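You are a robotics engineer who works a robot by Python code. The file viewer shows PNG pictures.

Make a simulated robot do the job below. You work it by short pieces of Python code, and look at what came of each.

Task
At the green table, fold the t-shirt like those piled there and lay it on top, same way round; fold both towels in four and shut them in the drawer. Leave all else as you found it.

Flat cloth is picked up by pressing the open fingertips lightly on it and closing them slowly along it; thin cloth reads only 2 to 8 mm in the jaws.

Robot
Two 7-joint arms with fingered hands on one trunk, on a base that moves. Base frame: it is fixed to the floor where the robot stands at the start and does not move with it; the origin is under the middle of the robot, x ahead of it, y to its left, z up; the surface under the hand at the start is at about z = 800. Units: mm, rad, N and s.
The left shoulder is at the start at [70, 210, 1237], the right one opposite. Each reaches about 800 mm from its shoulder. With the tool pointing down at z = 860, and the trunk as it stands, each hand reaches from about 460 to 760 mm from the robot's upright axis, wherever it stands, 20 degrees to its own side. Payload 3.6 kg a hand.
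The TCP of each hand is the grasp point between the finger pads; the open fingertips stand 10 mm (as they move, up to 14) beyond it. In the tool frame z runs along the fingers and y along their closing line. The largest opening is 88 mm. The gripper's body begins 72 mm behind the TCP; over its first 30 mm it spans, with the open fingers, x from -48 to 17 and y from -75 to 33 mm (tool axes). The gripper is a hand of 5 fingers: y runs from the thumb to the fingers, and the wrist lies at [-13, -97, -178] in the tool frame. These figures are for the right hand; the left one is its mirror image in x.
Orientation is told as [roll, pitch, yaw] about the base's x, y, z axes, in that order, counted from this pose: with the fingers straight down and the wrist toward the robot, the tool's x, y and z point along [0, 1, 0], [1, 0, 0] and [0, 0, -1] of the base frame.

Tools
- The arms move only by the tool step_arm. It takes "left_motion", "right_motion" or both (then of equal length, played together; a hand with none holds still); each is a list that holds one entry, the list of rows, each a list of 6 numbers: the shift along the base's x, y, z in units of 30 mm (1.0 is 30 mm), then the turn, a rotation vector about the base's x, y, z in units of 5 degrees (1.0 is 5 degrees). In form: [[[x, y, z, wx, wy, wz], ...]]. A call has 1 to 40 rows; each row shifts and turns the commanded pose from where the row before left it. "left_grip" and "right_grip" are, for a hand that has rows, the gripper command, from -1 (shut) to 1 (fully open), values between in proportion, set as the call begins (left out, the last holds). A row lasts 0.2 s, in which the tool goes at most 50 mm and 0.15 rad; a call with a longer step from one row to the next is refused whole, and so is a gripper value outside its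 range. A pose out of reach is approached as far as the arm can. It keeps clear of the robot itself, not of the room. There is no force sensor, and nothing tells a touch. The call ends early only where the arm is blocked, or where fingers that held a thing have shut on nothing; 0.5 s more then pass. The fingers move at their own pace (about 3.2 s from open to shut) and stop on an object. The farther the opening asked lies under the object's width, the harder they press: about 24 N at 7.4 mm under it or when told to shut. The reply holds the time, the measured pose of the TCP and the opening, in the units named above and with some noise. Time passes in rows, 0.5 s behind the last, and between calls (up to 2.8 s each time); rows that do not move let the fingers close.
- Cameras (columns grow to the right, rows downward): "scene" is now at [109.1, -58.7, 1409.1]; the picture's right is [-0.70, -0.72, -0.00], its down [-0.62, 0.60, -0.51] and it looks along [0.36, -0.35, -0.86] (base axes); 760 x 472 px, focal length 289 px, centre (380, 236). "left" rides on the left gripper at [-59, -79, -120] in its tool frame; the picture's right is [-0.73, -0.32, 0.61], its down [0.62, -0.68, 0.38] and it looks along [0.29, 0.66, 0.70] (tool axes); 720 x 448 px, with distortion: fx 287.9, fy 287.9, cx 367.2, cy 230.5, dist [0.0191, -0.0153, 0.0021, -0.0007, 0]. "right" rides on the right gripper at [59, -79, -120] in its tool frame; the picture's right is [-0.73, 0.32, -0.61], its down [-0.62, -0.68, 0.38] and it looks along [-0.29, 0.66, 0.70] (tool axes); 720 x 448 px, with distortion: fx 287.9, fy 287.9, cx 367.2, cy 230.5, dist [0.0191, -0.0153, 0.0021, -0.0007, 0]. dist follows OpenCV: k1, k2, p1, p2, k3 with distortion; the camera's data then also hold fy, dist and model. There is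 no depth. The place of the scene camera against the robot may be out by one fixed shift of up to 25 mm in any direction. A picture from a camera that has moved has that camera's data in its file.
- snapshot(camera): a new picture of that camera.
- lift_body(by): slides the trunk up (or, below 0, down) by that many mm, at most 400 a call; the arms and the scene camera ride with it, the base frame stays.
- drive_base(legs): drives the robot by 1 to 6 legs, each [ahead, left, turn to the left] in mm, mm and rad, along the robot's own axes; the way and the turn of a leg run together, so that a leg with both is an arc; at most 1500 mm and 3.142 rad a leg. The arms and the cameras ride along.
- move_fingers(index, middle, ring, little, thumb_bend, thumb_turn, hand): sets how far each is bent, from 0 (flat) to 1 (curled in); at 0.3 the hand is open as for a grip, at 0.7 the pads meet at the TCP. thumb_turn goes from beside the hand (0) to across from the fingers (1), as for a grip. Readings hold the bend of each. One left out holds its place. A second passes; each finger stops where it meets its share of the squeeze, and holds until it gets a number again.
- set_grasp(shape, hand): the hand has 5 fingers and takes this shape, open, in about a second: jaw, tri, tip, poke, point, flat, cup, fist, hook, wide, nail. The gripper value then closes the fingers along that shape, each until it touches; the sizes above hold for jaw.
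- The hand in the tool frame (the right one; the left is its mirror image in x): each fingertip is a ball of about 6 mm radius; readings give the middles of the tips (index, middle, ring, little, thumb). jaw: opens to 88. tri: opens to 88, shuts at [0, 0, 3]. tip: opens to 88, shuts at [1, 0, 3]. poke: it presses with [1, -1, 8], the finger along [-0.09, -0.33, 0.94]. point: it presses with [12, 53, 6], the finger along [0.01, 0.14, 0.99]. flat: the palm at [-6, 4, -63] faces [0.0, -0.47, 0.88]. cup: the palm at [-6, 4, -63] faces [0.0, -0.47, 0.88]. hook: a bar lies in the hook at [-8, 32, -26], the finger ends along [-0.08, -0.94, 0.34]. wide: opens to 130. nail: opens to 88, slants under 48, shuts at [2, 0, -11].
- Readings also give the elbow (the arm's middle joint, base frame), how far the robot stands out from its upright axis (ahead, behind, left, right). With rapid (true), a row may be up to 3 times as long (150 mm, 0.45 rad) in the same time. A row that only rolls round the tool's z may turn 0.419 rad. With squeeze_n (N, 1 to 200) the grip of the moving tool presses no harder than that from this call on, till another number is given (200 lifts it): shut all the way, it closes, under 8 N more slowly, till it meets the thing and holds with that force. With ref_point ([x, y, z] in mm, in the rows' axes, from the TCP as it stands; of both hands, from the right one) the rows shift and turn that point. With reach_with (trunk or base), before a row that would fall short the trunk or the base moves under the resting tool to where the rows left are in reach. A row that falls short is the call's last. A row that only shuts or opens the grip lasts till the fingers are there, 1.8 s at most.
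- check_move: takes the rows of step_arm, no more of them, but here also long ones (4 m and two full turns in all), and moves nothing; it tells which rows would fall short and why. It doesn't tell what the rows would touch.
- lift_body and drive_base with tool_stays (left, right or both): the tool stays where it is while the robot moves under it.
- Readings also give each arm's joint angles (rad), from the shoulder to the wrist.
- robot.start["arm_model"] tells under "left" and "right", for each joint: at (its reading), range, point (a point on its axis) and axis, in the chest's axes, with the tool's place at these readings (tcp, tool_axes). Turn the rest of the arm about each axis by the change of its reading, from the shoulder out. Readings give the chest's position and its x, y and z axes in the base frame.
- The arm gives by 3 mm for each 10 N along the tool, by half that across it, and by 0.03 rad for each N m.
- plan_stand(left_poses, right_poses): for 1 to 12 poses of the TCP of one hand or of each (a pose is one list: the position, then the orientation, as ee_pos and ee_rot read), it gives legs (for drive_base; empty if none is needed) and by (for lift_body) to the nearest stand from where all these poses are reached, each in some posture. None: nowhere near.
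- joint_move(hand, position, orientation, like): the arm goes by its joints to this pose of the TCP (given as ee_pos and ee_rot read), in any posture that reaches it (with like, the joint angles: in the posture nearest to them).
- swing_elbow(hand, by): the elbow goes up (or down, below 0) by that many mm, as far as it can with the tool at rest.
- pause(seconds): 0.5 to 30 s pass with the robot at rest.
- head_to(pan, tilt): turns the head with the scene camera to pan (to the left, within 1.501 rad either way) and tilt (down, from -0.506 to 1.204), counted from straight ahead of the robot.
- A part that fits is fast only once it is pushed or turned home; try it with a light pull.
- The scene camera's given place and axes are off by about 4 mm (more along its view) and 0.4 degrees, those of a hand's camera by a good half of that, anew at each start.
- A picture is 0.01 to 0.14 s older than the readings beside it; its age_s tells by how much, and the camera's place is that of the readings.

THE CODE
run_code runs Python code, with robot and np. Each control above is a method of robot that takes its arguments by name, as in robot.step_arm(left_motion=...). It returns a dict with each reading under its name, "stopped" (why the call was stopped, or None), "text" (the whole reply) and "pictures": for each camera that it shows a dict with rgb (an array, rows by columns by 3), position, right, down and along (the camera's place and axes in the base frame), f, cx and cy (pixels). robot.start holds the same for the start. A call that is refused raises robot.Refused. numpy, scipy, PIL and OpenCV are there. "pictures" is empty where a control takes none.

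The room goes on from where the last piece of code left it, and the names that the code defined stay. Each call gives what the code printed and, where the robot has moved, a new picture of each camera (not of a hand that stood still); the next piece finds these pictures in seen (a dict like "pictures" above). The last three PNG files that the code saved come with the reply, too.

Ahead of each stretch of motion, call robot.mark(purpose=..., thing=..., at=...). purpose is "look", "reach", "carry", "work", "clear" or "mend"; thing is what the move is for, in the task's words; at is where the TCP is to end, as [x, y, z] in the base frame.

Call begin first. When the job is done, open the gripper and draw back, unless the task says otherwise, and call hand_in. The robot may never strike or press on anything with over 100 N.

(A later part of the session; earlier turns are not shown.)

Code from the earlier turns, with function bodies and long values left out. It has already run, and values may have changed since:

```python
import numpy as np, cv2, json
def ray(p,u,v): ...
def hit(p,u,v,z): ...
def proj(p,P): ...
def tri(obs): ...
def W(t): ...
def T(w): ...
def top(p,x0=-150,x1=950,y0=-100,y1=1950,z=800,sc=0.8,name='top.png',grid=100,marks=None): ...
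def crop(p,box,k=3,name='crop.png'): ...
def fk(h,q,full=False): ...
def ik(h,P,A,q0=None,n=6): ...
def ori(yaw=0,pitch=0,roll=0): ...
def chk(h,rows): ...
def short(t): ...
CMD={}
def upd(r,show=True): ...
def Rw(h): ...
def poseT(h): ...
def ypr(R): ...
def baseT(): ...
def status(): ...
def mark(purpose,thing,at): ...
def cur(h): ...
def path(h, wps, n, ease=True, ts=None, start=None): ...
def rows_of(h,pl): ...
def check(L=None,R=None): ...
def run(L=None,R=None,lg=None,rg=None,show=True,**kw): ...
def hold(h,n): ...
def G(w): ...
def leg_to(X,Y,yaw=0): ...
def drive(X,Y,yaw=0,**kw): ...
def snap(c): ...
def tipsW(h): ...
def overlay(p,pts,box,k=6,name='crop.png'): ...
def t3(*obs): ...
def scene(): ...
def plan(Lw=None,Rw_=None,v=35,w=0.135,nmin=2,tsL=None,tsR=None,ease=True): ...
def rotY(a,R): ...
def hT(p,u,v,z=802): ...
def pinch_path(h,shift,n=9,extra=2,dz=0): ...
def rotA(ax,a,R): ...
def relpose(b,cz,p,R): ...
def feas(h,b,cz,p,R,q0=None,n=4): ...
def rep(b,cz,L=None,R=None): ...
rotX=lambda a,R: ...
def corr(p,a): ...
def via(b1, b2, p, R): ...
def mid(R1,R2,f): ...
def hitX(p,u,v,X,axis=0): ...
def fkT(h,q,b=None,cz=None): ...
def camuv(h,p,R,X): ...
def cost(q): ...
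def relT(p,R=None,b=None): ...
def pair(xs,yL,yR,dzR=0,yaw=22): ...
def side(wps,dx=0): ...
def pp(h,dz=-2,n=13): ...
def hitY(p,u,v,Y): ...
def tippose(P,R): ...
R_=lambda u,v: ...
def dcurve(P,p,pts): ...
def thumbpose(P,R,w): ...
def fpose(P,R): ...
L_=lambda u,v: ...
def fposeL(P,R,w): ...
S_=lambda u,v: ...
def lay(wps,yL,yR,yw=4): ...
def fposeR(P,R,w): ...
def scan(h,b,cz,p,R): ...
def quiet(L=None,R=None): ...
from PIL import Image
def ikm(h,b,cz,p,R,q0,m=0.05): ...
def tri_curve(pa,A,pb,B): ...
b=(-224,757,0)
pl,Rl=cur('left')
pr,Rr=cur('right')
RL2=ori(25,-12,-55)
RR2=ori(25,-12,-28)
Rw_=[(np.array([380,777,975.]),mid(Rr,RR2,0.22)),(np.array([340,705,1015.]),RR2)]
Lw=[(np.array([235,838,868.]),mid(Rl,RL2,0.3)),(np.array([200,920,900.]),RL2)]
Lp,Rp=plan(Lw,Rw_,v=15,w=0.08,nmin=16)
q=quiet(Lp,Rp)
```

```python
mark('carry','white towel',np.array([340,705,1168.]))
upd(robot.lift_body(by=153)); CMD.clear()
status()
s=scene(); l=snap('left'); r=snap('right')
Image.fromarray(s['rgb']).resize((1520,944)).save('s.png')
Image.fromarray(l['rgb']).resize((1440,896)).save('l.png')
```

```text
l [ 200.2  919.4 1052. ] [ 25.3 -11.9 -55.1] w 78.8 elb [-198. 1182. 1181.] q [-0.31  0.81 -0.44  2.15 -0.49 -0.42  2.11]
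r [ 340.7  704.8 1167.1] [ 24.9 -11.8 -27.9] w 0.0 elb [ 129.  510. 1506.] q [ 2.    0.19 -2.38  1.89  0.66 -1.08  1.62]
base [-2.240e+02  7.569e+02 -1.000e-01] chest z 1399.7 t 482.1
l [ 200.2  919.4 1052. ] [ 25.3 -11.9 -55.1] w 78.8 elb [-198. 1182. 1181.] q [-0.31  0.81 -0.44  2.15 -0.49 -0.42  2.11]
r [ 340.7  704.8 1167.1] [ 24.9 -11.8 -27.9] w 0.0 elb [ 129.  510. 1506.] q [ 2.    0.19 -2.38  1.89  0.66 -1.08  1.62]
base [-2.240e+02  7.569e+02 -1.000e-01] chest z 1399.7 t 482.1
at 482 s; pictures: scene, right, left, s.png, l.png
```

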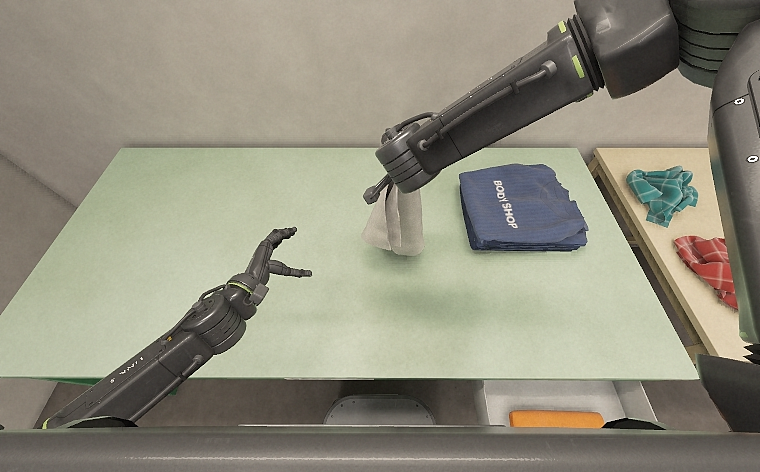

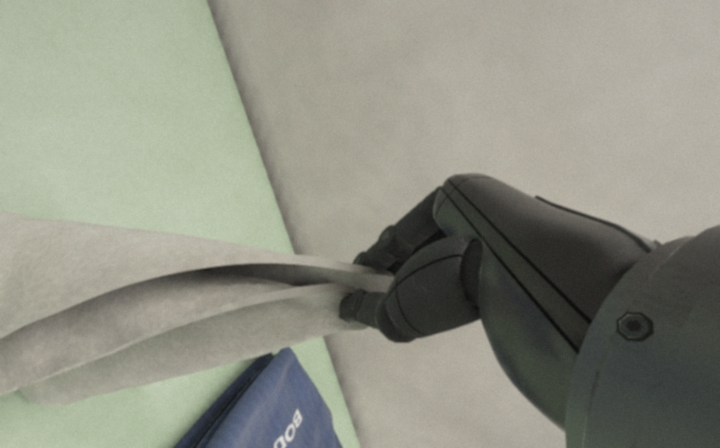

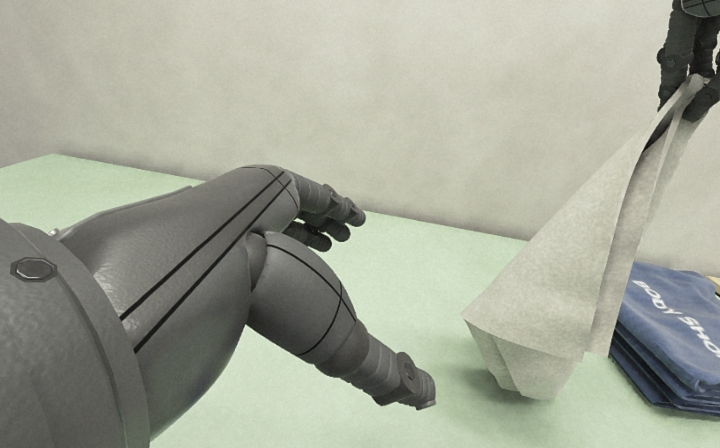

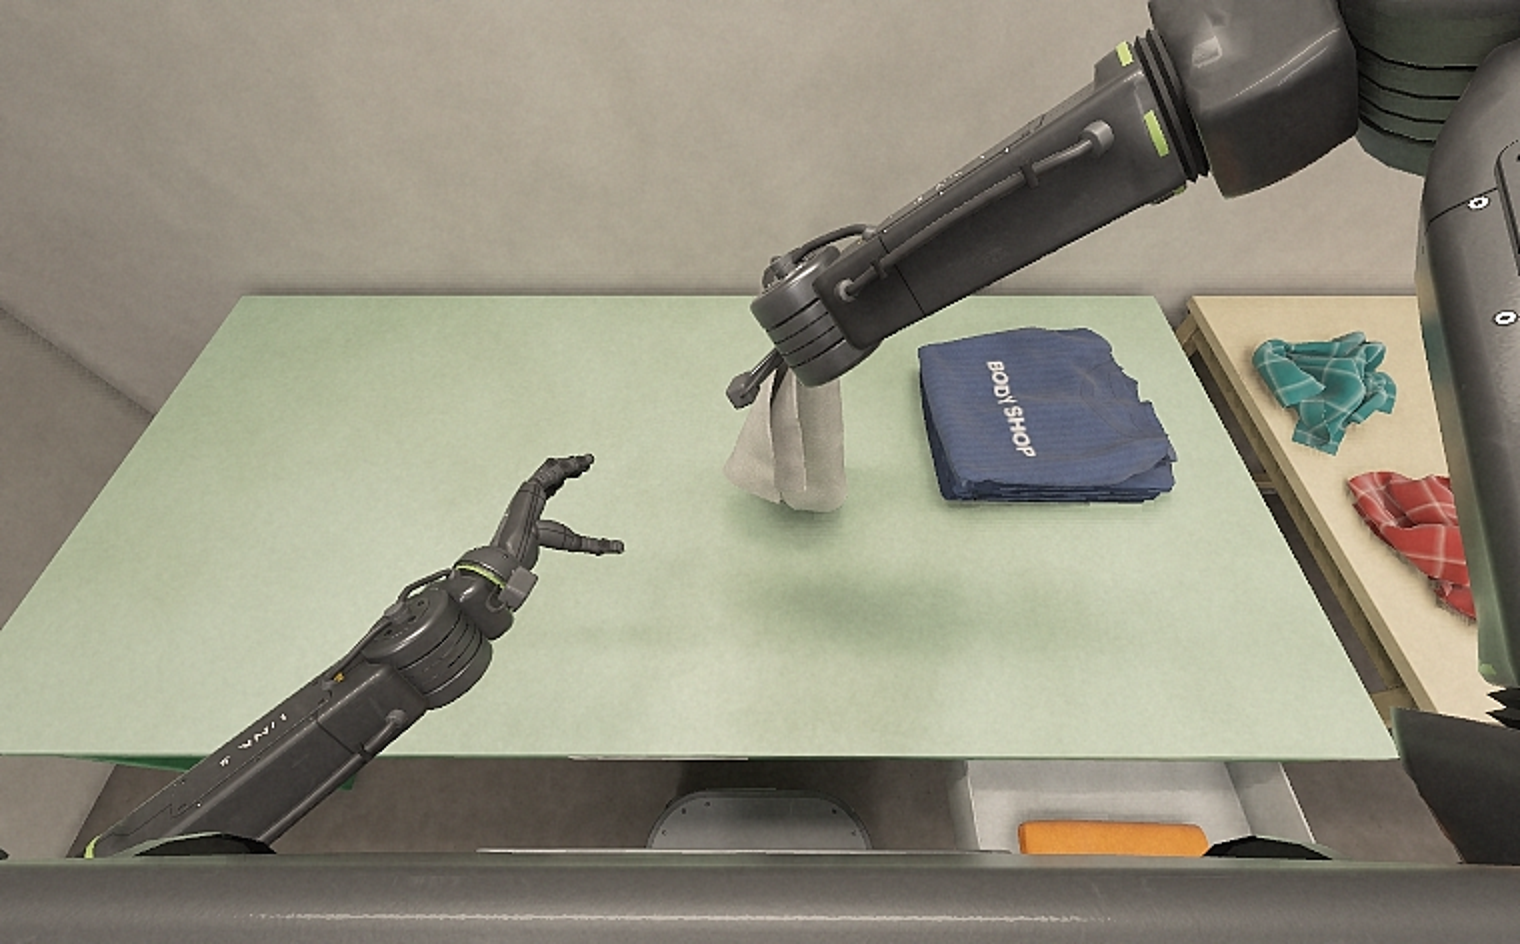

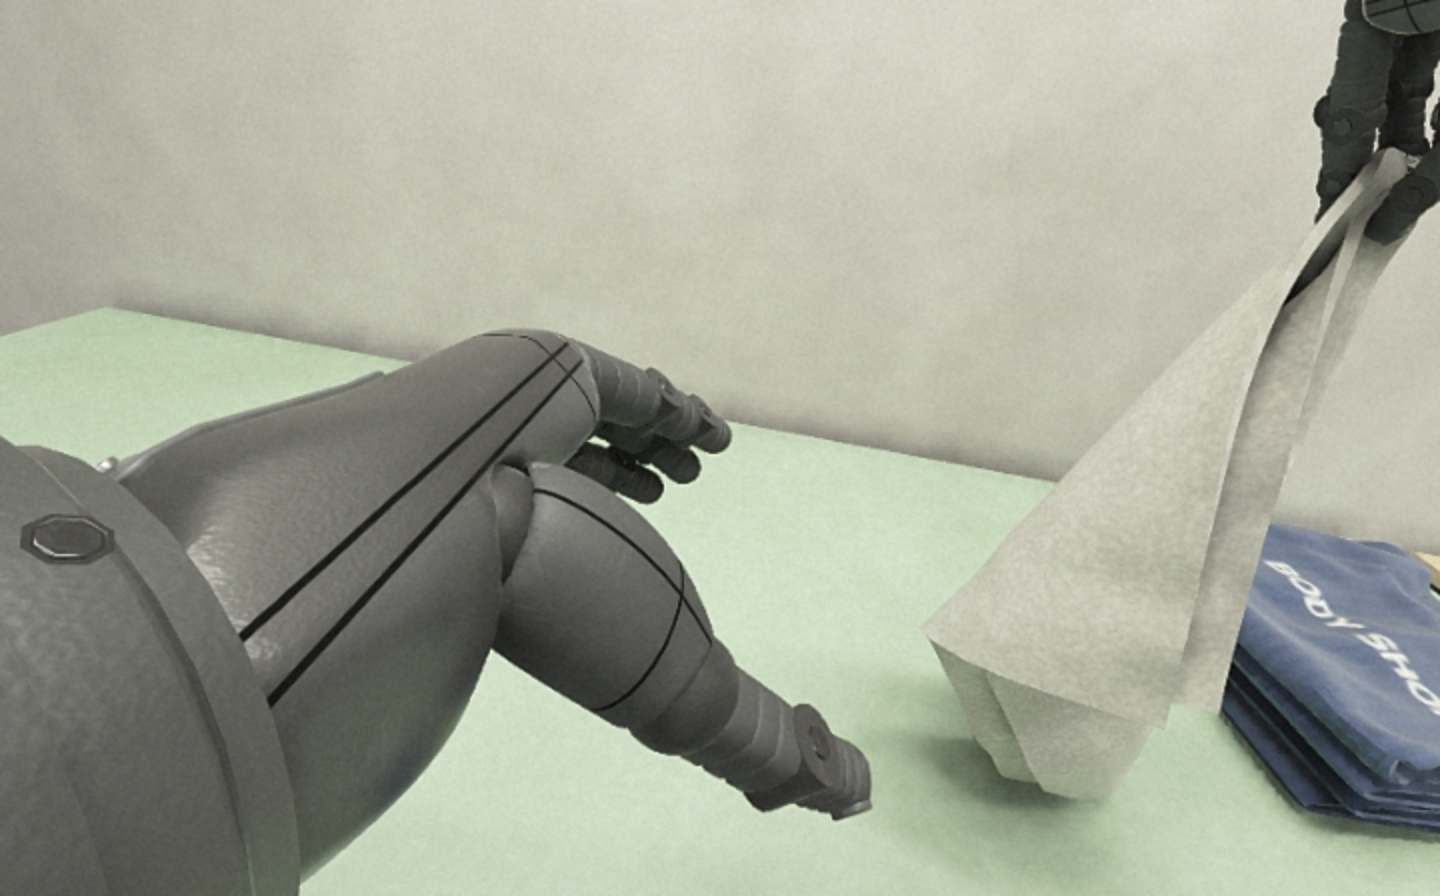

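```python
s=scene(); l=snap('left'); r=snap('right')
crop(l,(450,180,660,420),5,'c.png')
crop(s,(345,170,440,270),11,'c2.png')
crop(r,(0,190,400,448),3,'c3.png')
print(T(l['position']).round(0), T(r['position']).round(0), T(s['position']).round(0))
```

```text
[  81.  935. 1151.] [ 209.  764. 1229.] [ -98.  753. 1575.]
at 485 s; pictures: c.png, c2.png, c3.png
```

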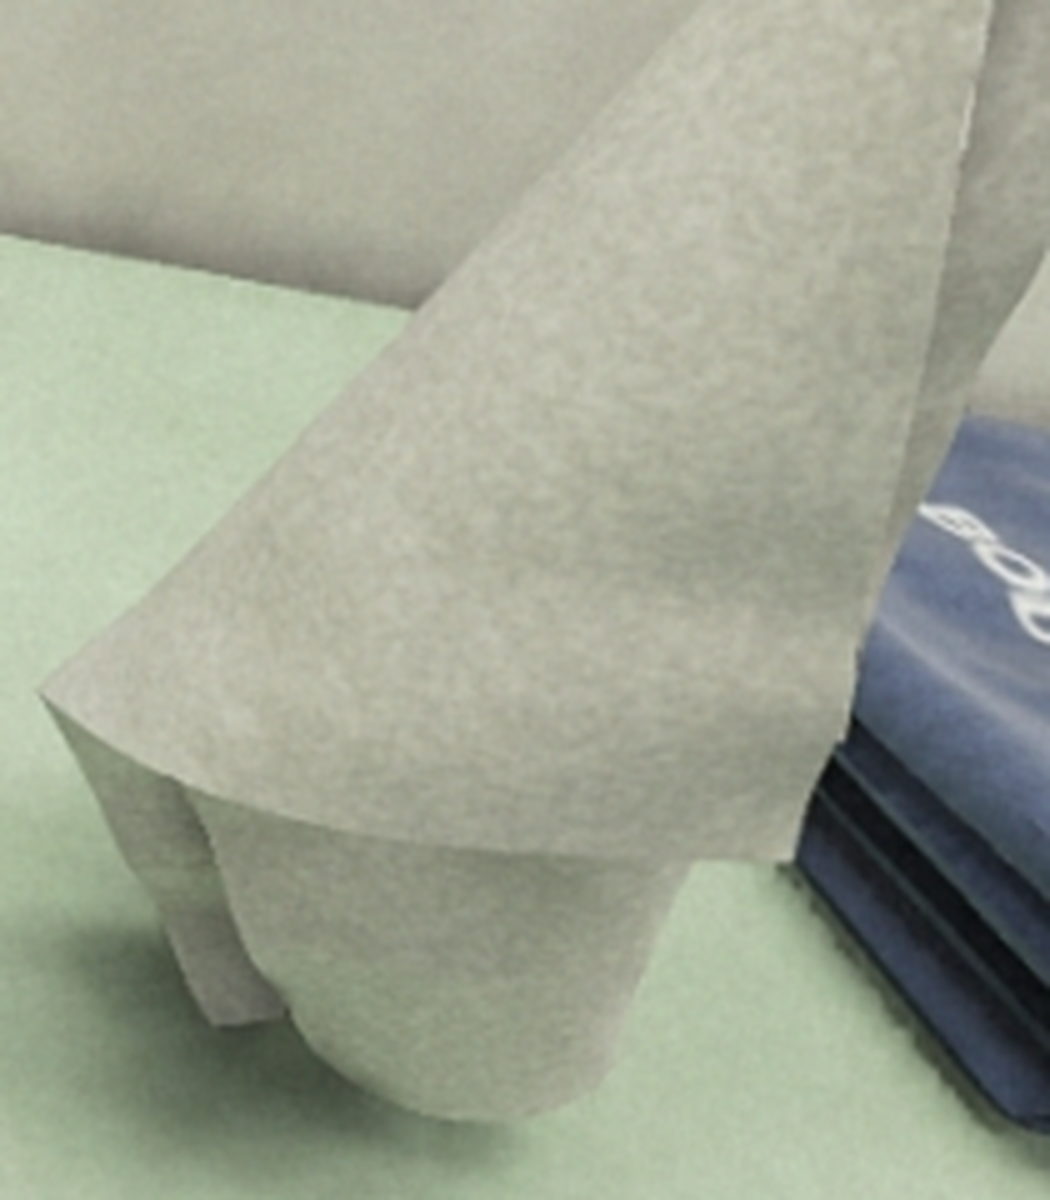

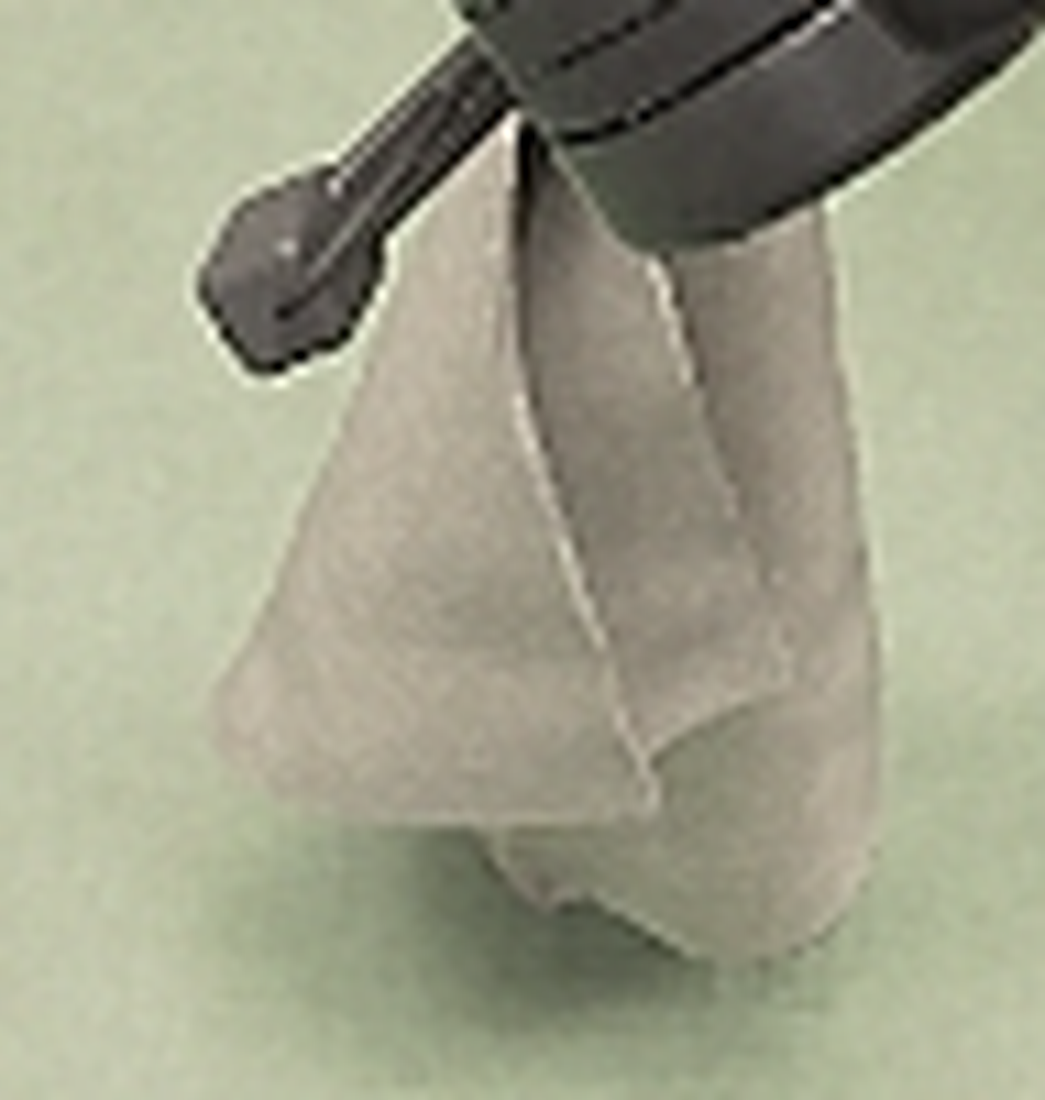

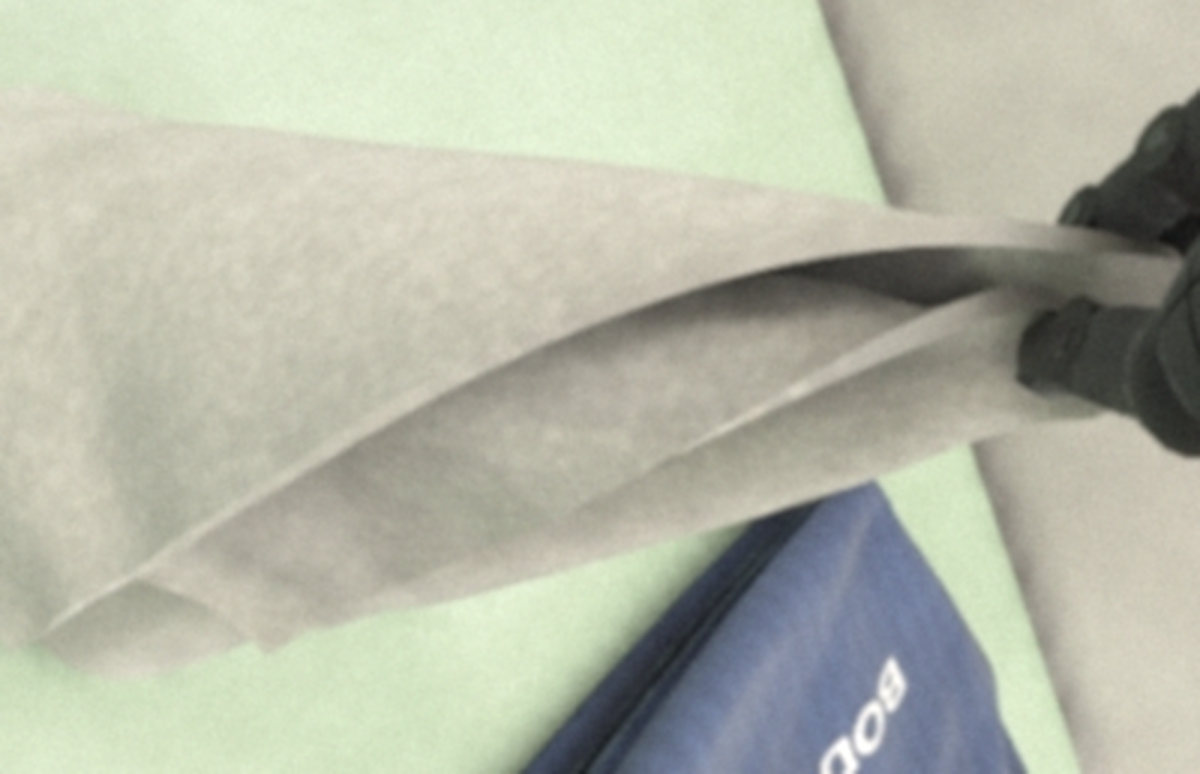

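```python
s=scene(); l=snap('left'); r=snap('right')
crop(l,(450,60,720,420),3,'c.png')
crop(s,(345,170,440,270),11,'c2.png')
crop(r,(0,190,400,448),3,'c3.png')
status()
```

```text
l [ 200.2  919.4 1052. ] [ 25.3 -11.9 -55.1] w 78.8 elb [-198. 1182. 1181.] q [-0.31  0.81 -0.44  2.15 -0.49 -0.42  2.11]
r [ 340.7  704.8 1167.1] [ 24.9 -11.8 -27.9] w 0.0 elb [ 129.  510. 1506.] q [ 2.    0.19 -2.38  1.89  0.66 -1.08  1.62]
base [-2.240e+02  7.569e+02 -1.000e-01] chest z 1399.7 t 482.1
at 488 s; pictures: c.png, c2.png, c3.png
```

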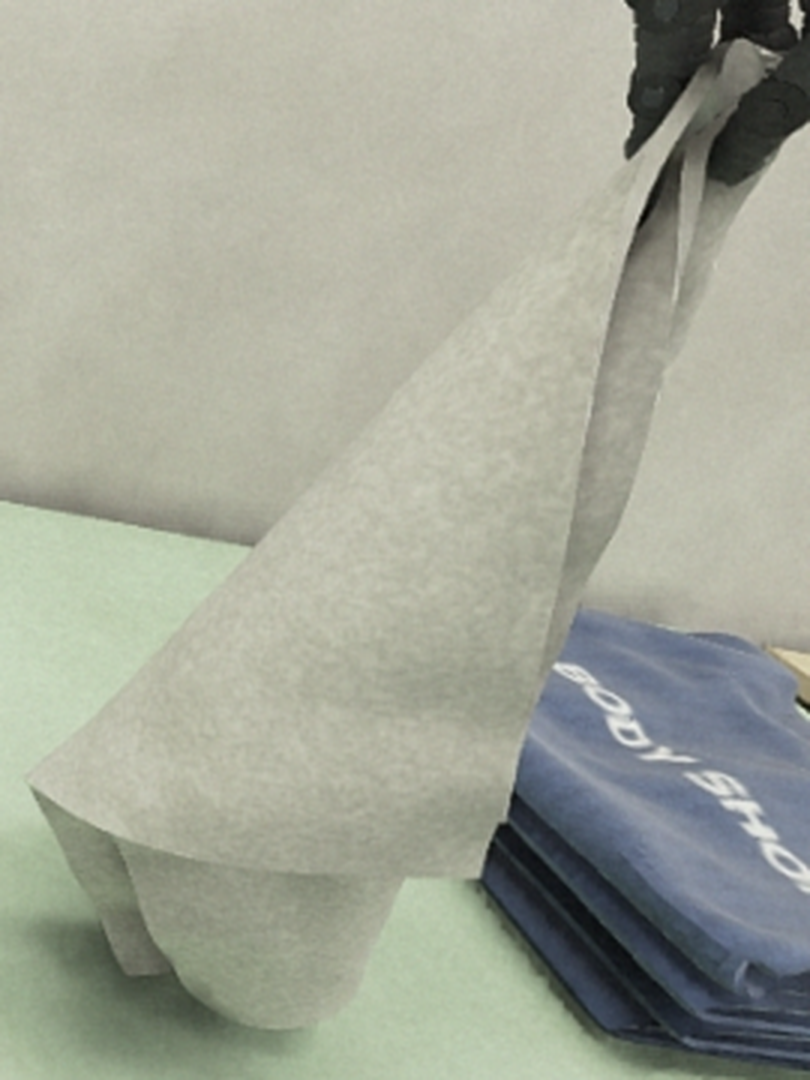

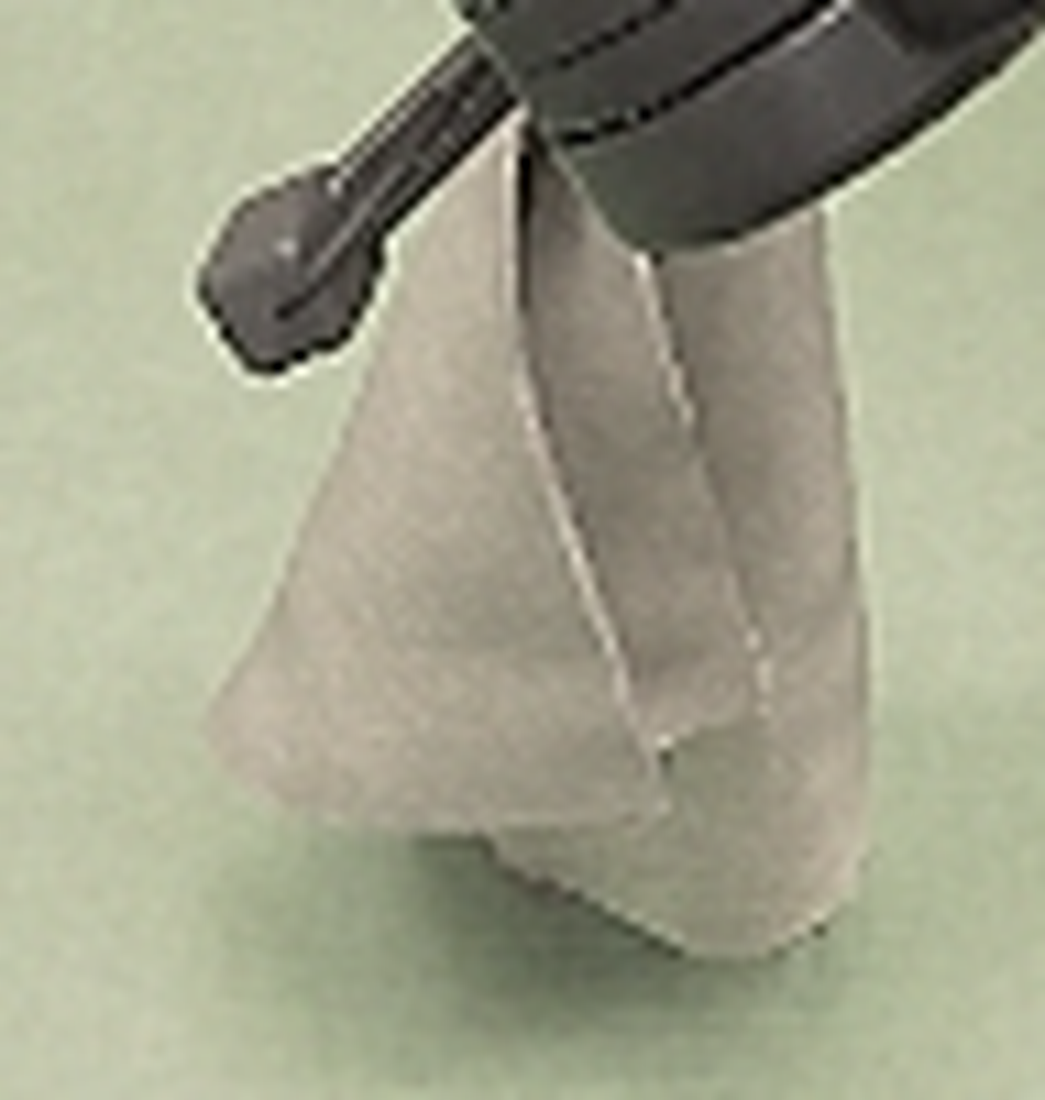

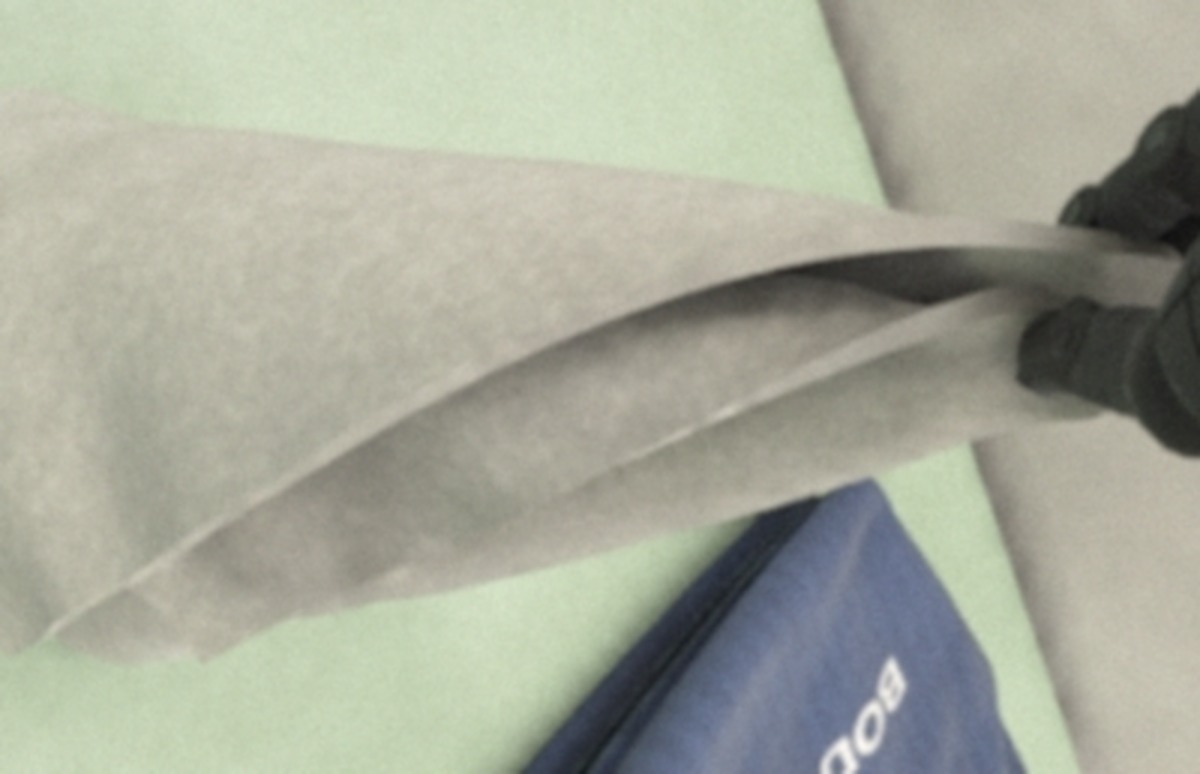

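```python
Lc=lambda x,y:(450+x/3,60+y/3); Sc=lambda x,y:(345+x/11,170+y/11); Rc=lambda x,y:(x/3,190+y/3)
print('top corner',t3((l,*Lc(482,878)),(s,*Sc(668,812)),(r,*Rc(42,645))))
print('bot corner',t3((l,*Lc(508,822)),(s,*Sc(770,712)),(r,*Rc(205,662))))
print('top edge')
Bt=[Rc(*p) for p in [(42,645),(130,585),(250,510),(400,420),(550,345),(700,287),(850,255),(1000,248),(1150,258)]]
At=[Lc(*p) for p in [(500,815),(525,720),(550,610),(572,500),(595,390),(620,280),(660,170),(700,100)]]
_=tri_curve(l,At,r,Bt)
print('bot edge')
Bb=[Rc(*p) for p in [(205,662),(290,622),(400,575),(560,495),(700,425),(850,355),(1000,295),(1060,295)]]
Ab=[Sc(*p) for p in [(770,712),(745,600),(715,490),(685,390),(645,270)]]
_=tri_curve(s,Ab,r,Bb)
print('hem')
Bh=[Sc(*p) for p in [(668,812),(560,828),(450,832),(340,820),(260,790),(215,755),(200,730)]]
Ah=[Lc(*p) for p in [(400,878),(300,872),(200,862),(120,838),(60,805),(28,782)]]
_=tri_curve(l,Ah,s,Bh)
print('far', t3((l,*Lc(285,1028)),(s,*Sc(740,958))))
```

```text
[271.9 687.8 965.5] [1.8 2.4 3.2]
top corner [271.92929282 687.80330108 965.51617962]
[292.2 666.1 971.1] [0.6 1.4 1.9]
bot corner [292.16223573 666.09729768 971.13843327]
top edge
(616.6666666666666, 331.6666666666667) 0.0 [271. 696. 991.]
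(625.0, 300.0) 0.1 [ 275.  706. 1023.]
(633.3333333333334, 263.33333333333337) 0.1 [ 281.  715. 1055.]
(640.6666666666666, 226.66666666666666) 0.1 [ 287.  723. 1083.]
(648.3333333333334, 190.0) 0.1 [ 295.  728. 1110.]
(656.6666666666666, 153.33333333333331) 0.1 [ 306.  729. 1134.]
(670.0, 116.66666666666666) 0.0 [ 321.  722. 1160.]
(683.3333333333334, 93.33333333333334) 0.1 [ 330.  714. 1177.]
bot edge
(415.0, 234.72727272727275) 0.1 [299. 663. 960.]
(412.72727272727275, 224.54545454545456) 0.0 [304. 672. 998.]
(410.0, 214.54545454545456) 0.1 [ 306.  682. 1036.]
(407.27272727272725, 205.45454545454544) 0.0 [ 308.  691. 1067.]
(403.6363636363636, 194.54545454545456) 0.2 [ 309.  701. 1103.]
hem
(583.3333333333334, 352.6666666666667) 0.0 [263. 719. 968.]
(550.0, 350.6666666666667) 0.0 [270. 740. 957.]
(516.6666666666666, 347.3333333333333) 0.1 [281. 760. 941.]
(490.0, 339.3333333333333) 0.1 [295. 779. 932.]
(470.0, 328.3333333333333) 0.0 [311. 794. 926.]
(459.3333333333333, 320.6666666666667) 6.1 [325. 799. 918.]
[312.  656.  819.9] [1. 1.]
far [312.04994142 656.04880301 819.86658856]
at 488 s; pictures: none, as the robot has not moved
```

```python
s=scene(); l=snap('left'); r=snap('right')
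def enh(p,box,k,name):
    a=np.array(Image.fromarray(p['rgb']).crop(box).resize(((box[2]-box[0])*k,(box[3]-box[1])*k),Image.BICUBIC)).astype(float)
    a=np.clip((a-np.percentile(a,3))/(np.percentile(a,99.5)-np.percentile(a,3))*255,0,255)
    Image.fromarray(a.astype(np.uint8)).save(name)
enh(l,(455,305,605,410),8,'c.png')
enh(s,(355,205,430,262),14,'c2.png')
enh(r,(0,330,160,425),8,'c3.png')
Bh=[Sc(*p) for p in [(870,780),(860,880),(820,935),(740,958),(660,935),(580,895),(510,860),(480,835)]]
Ah=[Lc(*p) for p in [(400,885),(375,940),(350,1000),(285,1028),(220,1015),(175,970),(145,920),(122,845)]]
_=tri_curve(l,Ah,s,Bh)
print(hT(l,*Lc(130,975),z=806),hT(l,*Lc(130,975),z=825))
```

```text
(583.3333333333334, 355.0) 0.0 [255. 727. 974.]
(575.0, 373.3333333333333) 0.0 [265. 710. 939.]
(566.6666666666666, 393.3333333333333) 0.1 [323. 627. 832.]
(545.0, 402.6666666666667) 0.0 [336. 628. 787.]
(523.3333333333334, 398.3333333333333) 0.1 [326. 672. 803.]
(508.3333333333333, 383.3333333333333) 0.1 [329. 701. 824.]
(498.3333333333333, 366.6666666666667) 0.1 [330. 726. 852.]
(490.6666666666667, 341.6666666666667) 28.4 [336. 733. 868.]
[336.26061556 711.61496471 806.        ] [322.21172018 723.91414496 825.        ]
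at 490 s; pictures: c.png, c2.png, c3.png
```

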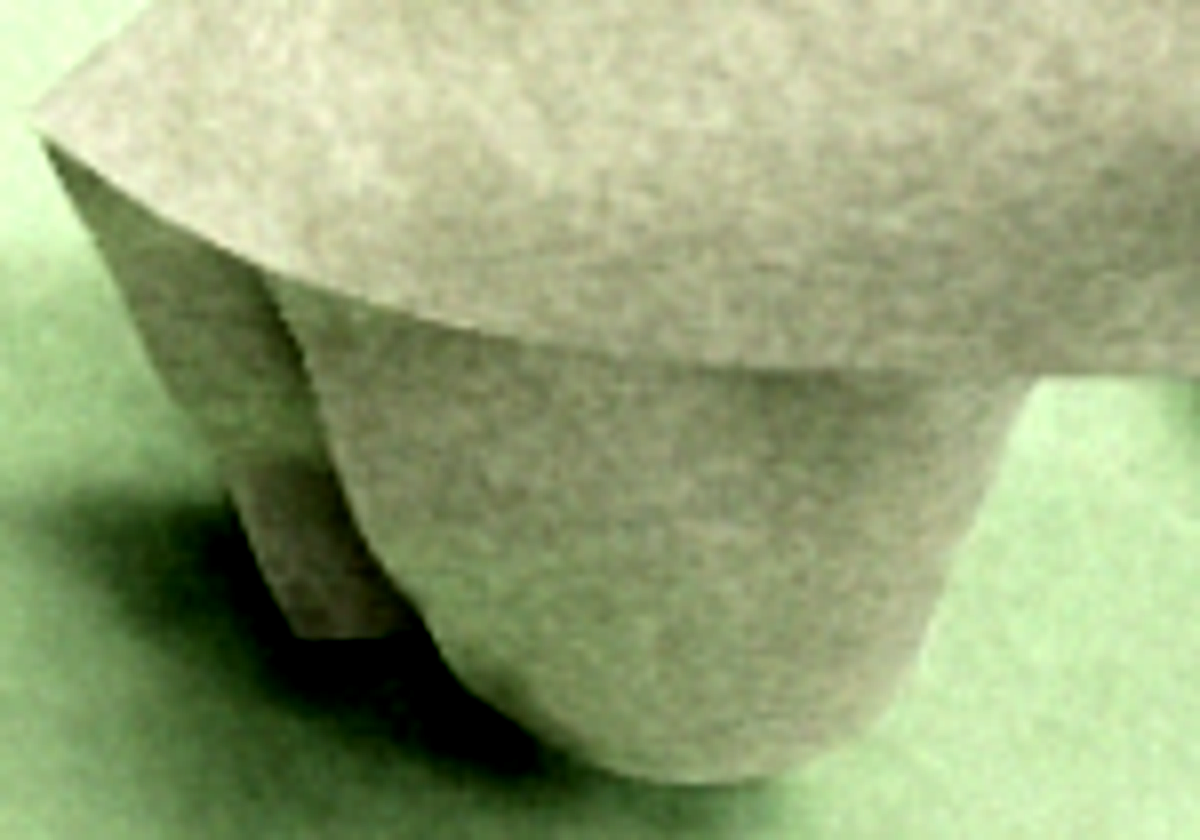

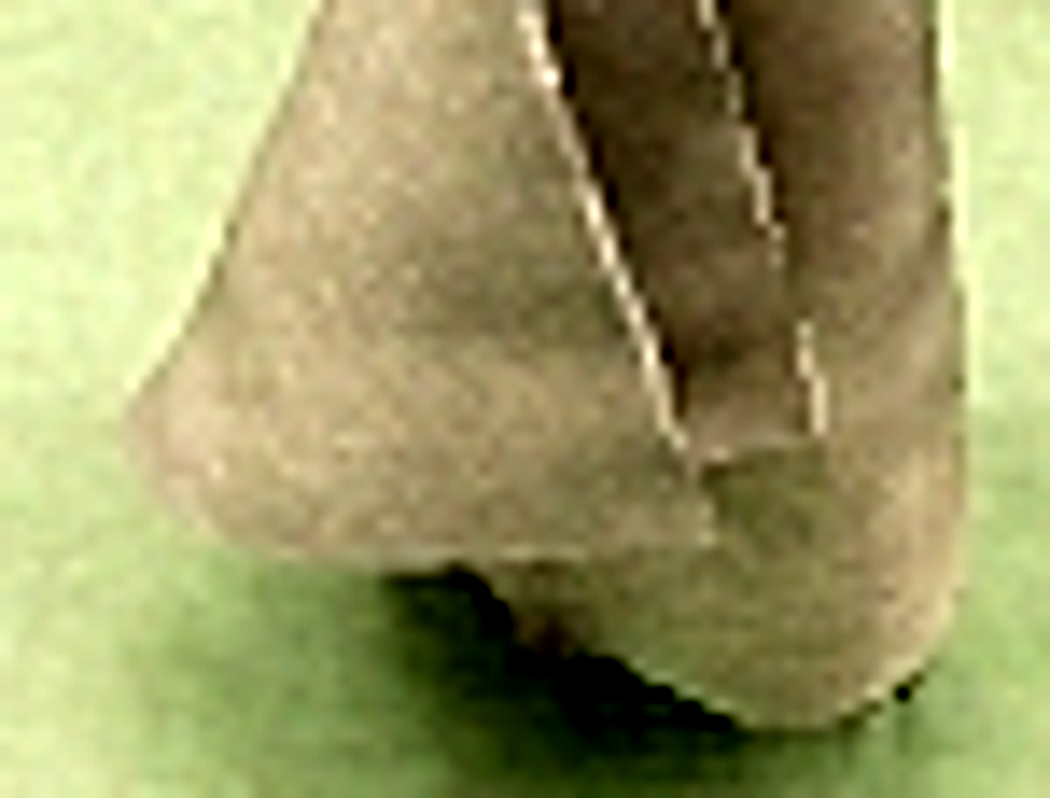

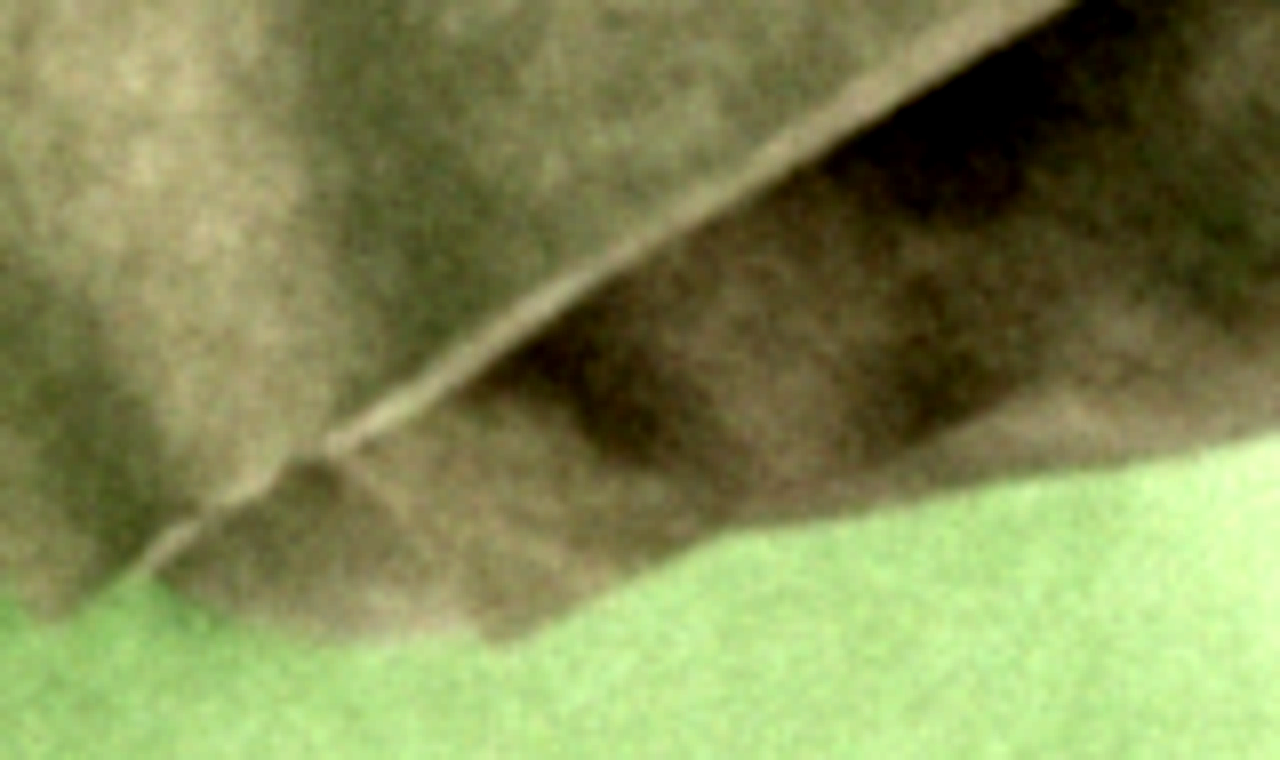

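```python
pr,Rr=cur('right')
for P,o in [((340,660,1178),(-30,-12,-28)),((340,660,1178),(-30,0,-20)),((320,640,1178),(-45,0,-15)),((320,640,1178),(-45,10,-20)),((320,640,1178),(-60,10,-15)),((320,640,1178),(-75,15,-10)),((320,680,1178),(-60,15,-15)),((320,680,1178),(-90,20,-10))]:
    _,Rp_=plan(None,[(np.array(P,float),ori(*o))],v=15,w=0.1)
    e,q=ikm('right',b,1400,np.array(P,float),ori(*o),np.array([2.,0.19,-2.38,1.89,0.66,-1.08,1.62]),0.05)
    print(P,o,len(Rp_),quiet(None,Rp_),round(e,1),q.round(2))
qL=np.array([-0.31,0.81,-0.44,2.15,-0.49,-0.42,2.11])
for P in [(290,700,1010),(290,660,1010),(250,700,1010)]:
  for o in [(60,-10,-75),(75,-10,-80),(90,0,-90),(100,0,-80)]:
    Lp_,_=plan([(np.array(P,float),ori(*o))],None,v=20,w=0.1)
    print('L',P,o,len(Lp_),quiet(Lp_,None))
```

```text
(340, 660, 1178) (-30, -12, -28) 13 ok 8.3 [ 2.03 -0.13 -2.52  1.46  1.53 -1.36  1.84]
(340, 660, 1178) (-30, 0, -20) 13 ok 0.0 [ 1.97  0.07 -2.33  1.47  1.49 -1.36  1.73]
(320, 640, 1178) (-45, 0, -15) 16 ok 0.0 [ 2.03  0.09 -2.39  1.54  1.62 -1.36  1.97]
(320, 640, 1178) (-45, 10, -20) 17 ok 0.0 [ 2.01  0.1  -2.4   1.4   1.8  -1.36  1.72]
(320, 640, 1178) (-60, 10, -15) 20 ok 0.0 [ 2.02  0.09 -2.44  1.37  1.92 -1.36  1.93]
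(320, 640, 1178) (-75, 15, -10) 24 ok 0.0 [ 2.    0.16 -2.39  1.36  1.99 -1.36  2.14]
(320, 680, 1178) (-60, 15, -15) 20 ok 0.0 [ 1.99  0.02 -2.42  1.26  2.03 -1.36  1.87]
(320, 680, 1178) (-90, 20, -10) 27 ok 0.0 [ 1.99  0.08 -2.41  1.25  2.21 -1.36  2.3 ]
L (290, 700, 1010) (60, -10, -75) 16 ok
L (290, 700, 1010) (75, -10, -80) 16 row 14, 15, 16 (row 14: joint 7 at its end (1 is at the shoulder); short by 11.0 mm and 0.035 rad; the last pose is in reach with 
L (290, 700, 1010) (90, 0, -90) 16 row 11, 12, 13, 14, 15, 16 (row 11: joint 7 at its end (1 is at the shoulder); short by 17.0 mm and 0.087 rad; no clear posture re
L (290, 700, 1010) (100, 0, -80) 17 row 12, 13, 14, 15, 16, 17 (row 12: the arm would meet the robot's body; short by 16.0 mm and 0.087 rad; no clear posture reaches 
L (290, 660, 1010) (60, -10, -75) 18 row 17 (row 17: the arm would meet the robot's body; short by 7.0 mm and 0.017 rad; the last pose is in reach with the trunk moved
L (290, 660, 1010) (75, -10, -80) 18 row 14, 15, 16, 17, 18 (row 14: the arm would meet the robot's body; short by 5.0 mm and 0.017 rad; no clear posture reaches the l
L (290, 660, 1010) (90, 0, -90) 18 row 12, 13, 14, 15, 16, 17, 18 (row 12: joint 7 at its end (1 is at the shoulder); short by 19.0 mm and 0.087 rad; no clear postur
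L (290, 660, 1010) (100, 0, -80) 18 row 13, 14, 15, 16, 17, 18 (row 13: the arm would meet the robot's body; short by 18.0 mm and 0.087 rad; no clear posture reaches 
L (250, 700, 1010) (60, -10, -75) 15 ok
L (250, 700, 1010) (75, -10, -80) 15 row 14, 15 (row 14: joint 7 at its end (1 is at the shoulder); short by 11.0 mm and 0.052 rad; no clear posture reaches the last p
L (250, 700, 1010) (90, 0, -90) 16 row 11, 12, 13, 14, 15, 16 (row 11: joint 7 at its end (1 is at the shoulder); short by 17.0 mm and 0.087 rad; no clear posture re
L (250, 700, 1010) (100, 0, -80) 17 row 12, 13, 14, 15, 16, 17 (row 12: the arm would meet the robot's body; short by 14.0 mm and 0.087 rad; no clear posture reaches
at 493 s; pictures: scene
```

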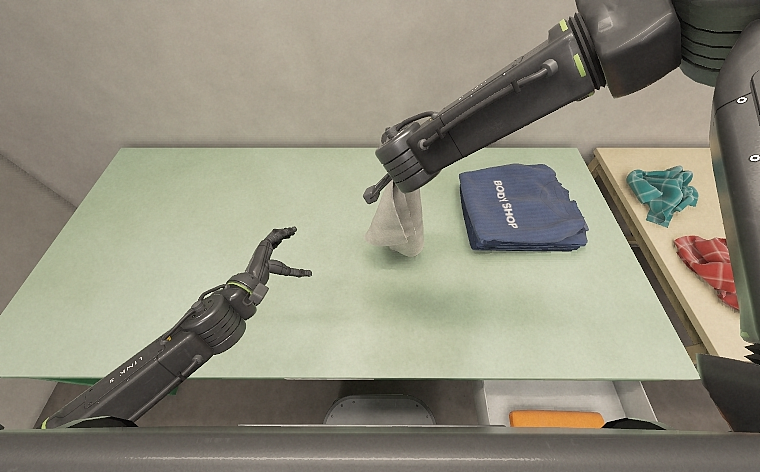

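```python
Rw_=[(np.array([335,700,1180.]),ori(-85,17,-14))]
Lw=[(np.array([185,790,1030.]),ori(58,-10,-72))]
Lp,Rp=plan(Lw,Rw_,v=15,w=0.1)
q=quiet(Lp,Rp); print(len(Lp),q)
if q=='ok':
    mark('reach','white towel',Lw[-1][0])
    run(Lp,Rp,lg=1,show=False)
    status()
```

```text
26 row 25 (row 25: joint 3, 6 at its end (1 is at the shoulder); short by 2.0 mm and 0.052 rad; no clear posture reaches the last pos
at 496 s; pictures: scene
```

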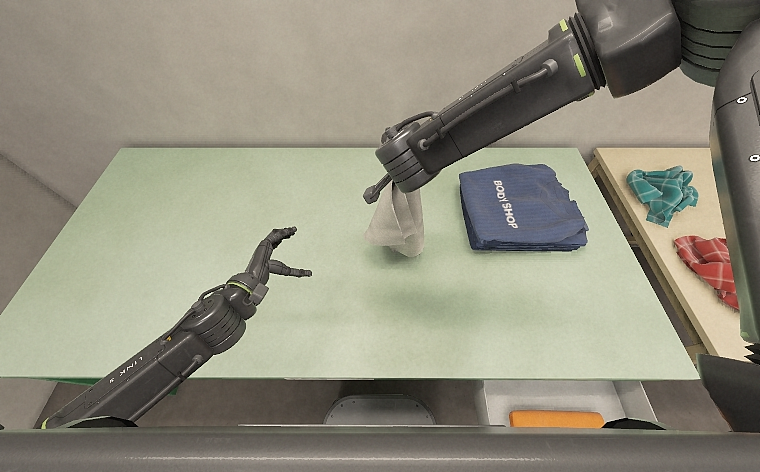

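```python
Rw_=[(np.array([330,690,1178.]),ori(-80,17,-11))]
Lw=[(np.array([180,785,1030.]),ori(58,-10,-72))]
Lp,Rp=plan(Lw,Rw_,v=15,w=0.1)
q=quiet(Lp,Rp); print(len(Lp),q)
if q=='ok':
    mark('reach','white towel',Lw[-1][0])
    run(Lp,Rp,lg=1,show=False)
    status()
```

```text
25 ok
l [ 181.4  785.3 1031. ] [ 57.8 -10.1 -72.1] w 78.8 elb [-237.  984. 1102.] q [-0.34  0.11 -0.72  1.84 -1.58 -0.85  2.77]
r [ 330.   690.1 1178.8] [-80.   16.7 -11.2] w 0.0 elb [ 134.  566. 1498.] q [ 1.97  0.   -2.42  1.16  2.16 -1.41  2.13]
base [-2.240e+02  7.569e+02 -1.000e-01] chest z 1399.4 t 503.7
at 504 s; pictures: scene, right, left
```

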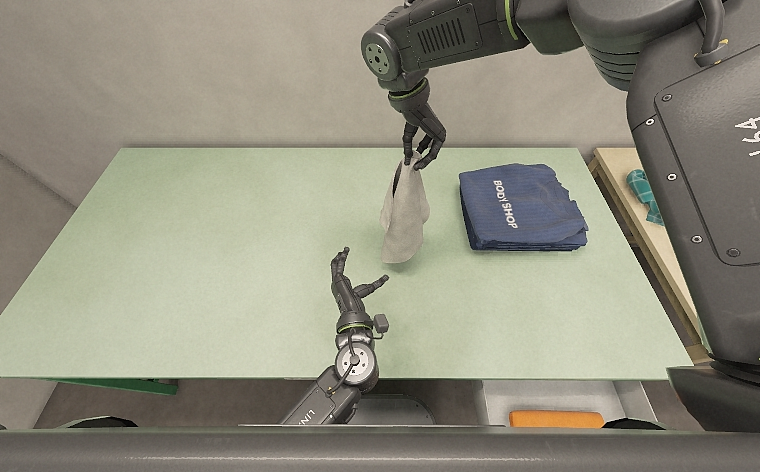

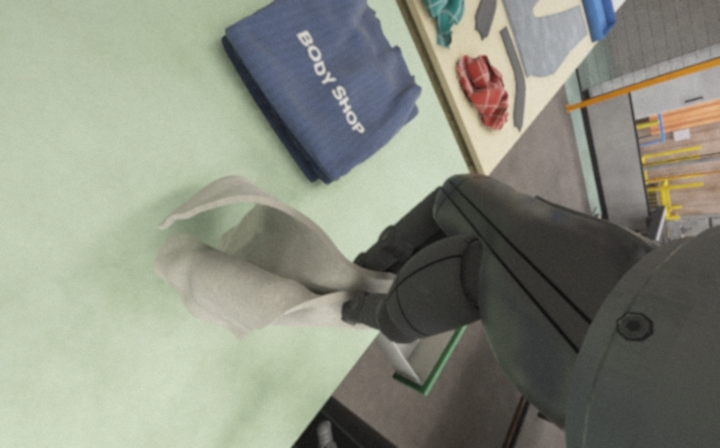

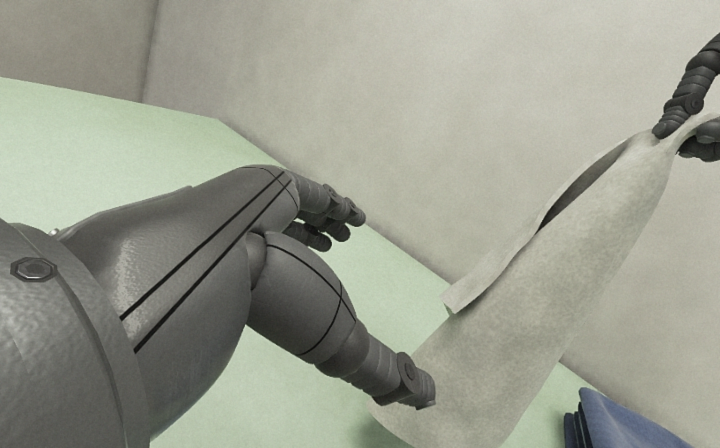

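```python
s=scene(); l=snap('left'); r=snap('right')
enh(l,(360,90,720,448),3,'c.png')
enh(s,(365,135,450,275),8,'c2.png')
enh(r,(130,150,420,360),5,'c3.png')
print(T(l['position']).round(0), T(r['position']).round(0), T(s['position']).round(0))
```

```text
[  50.  757. 1108.] [ 401.  749. 1304.] [ -98.  752. 1575.]
at 506 s; pictures: c.png, c2.png, c3.png
```

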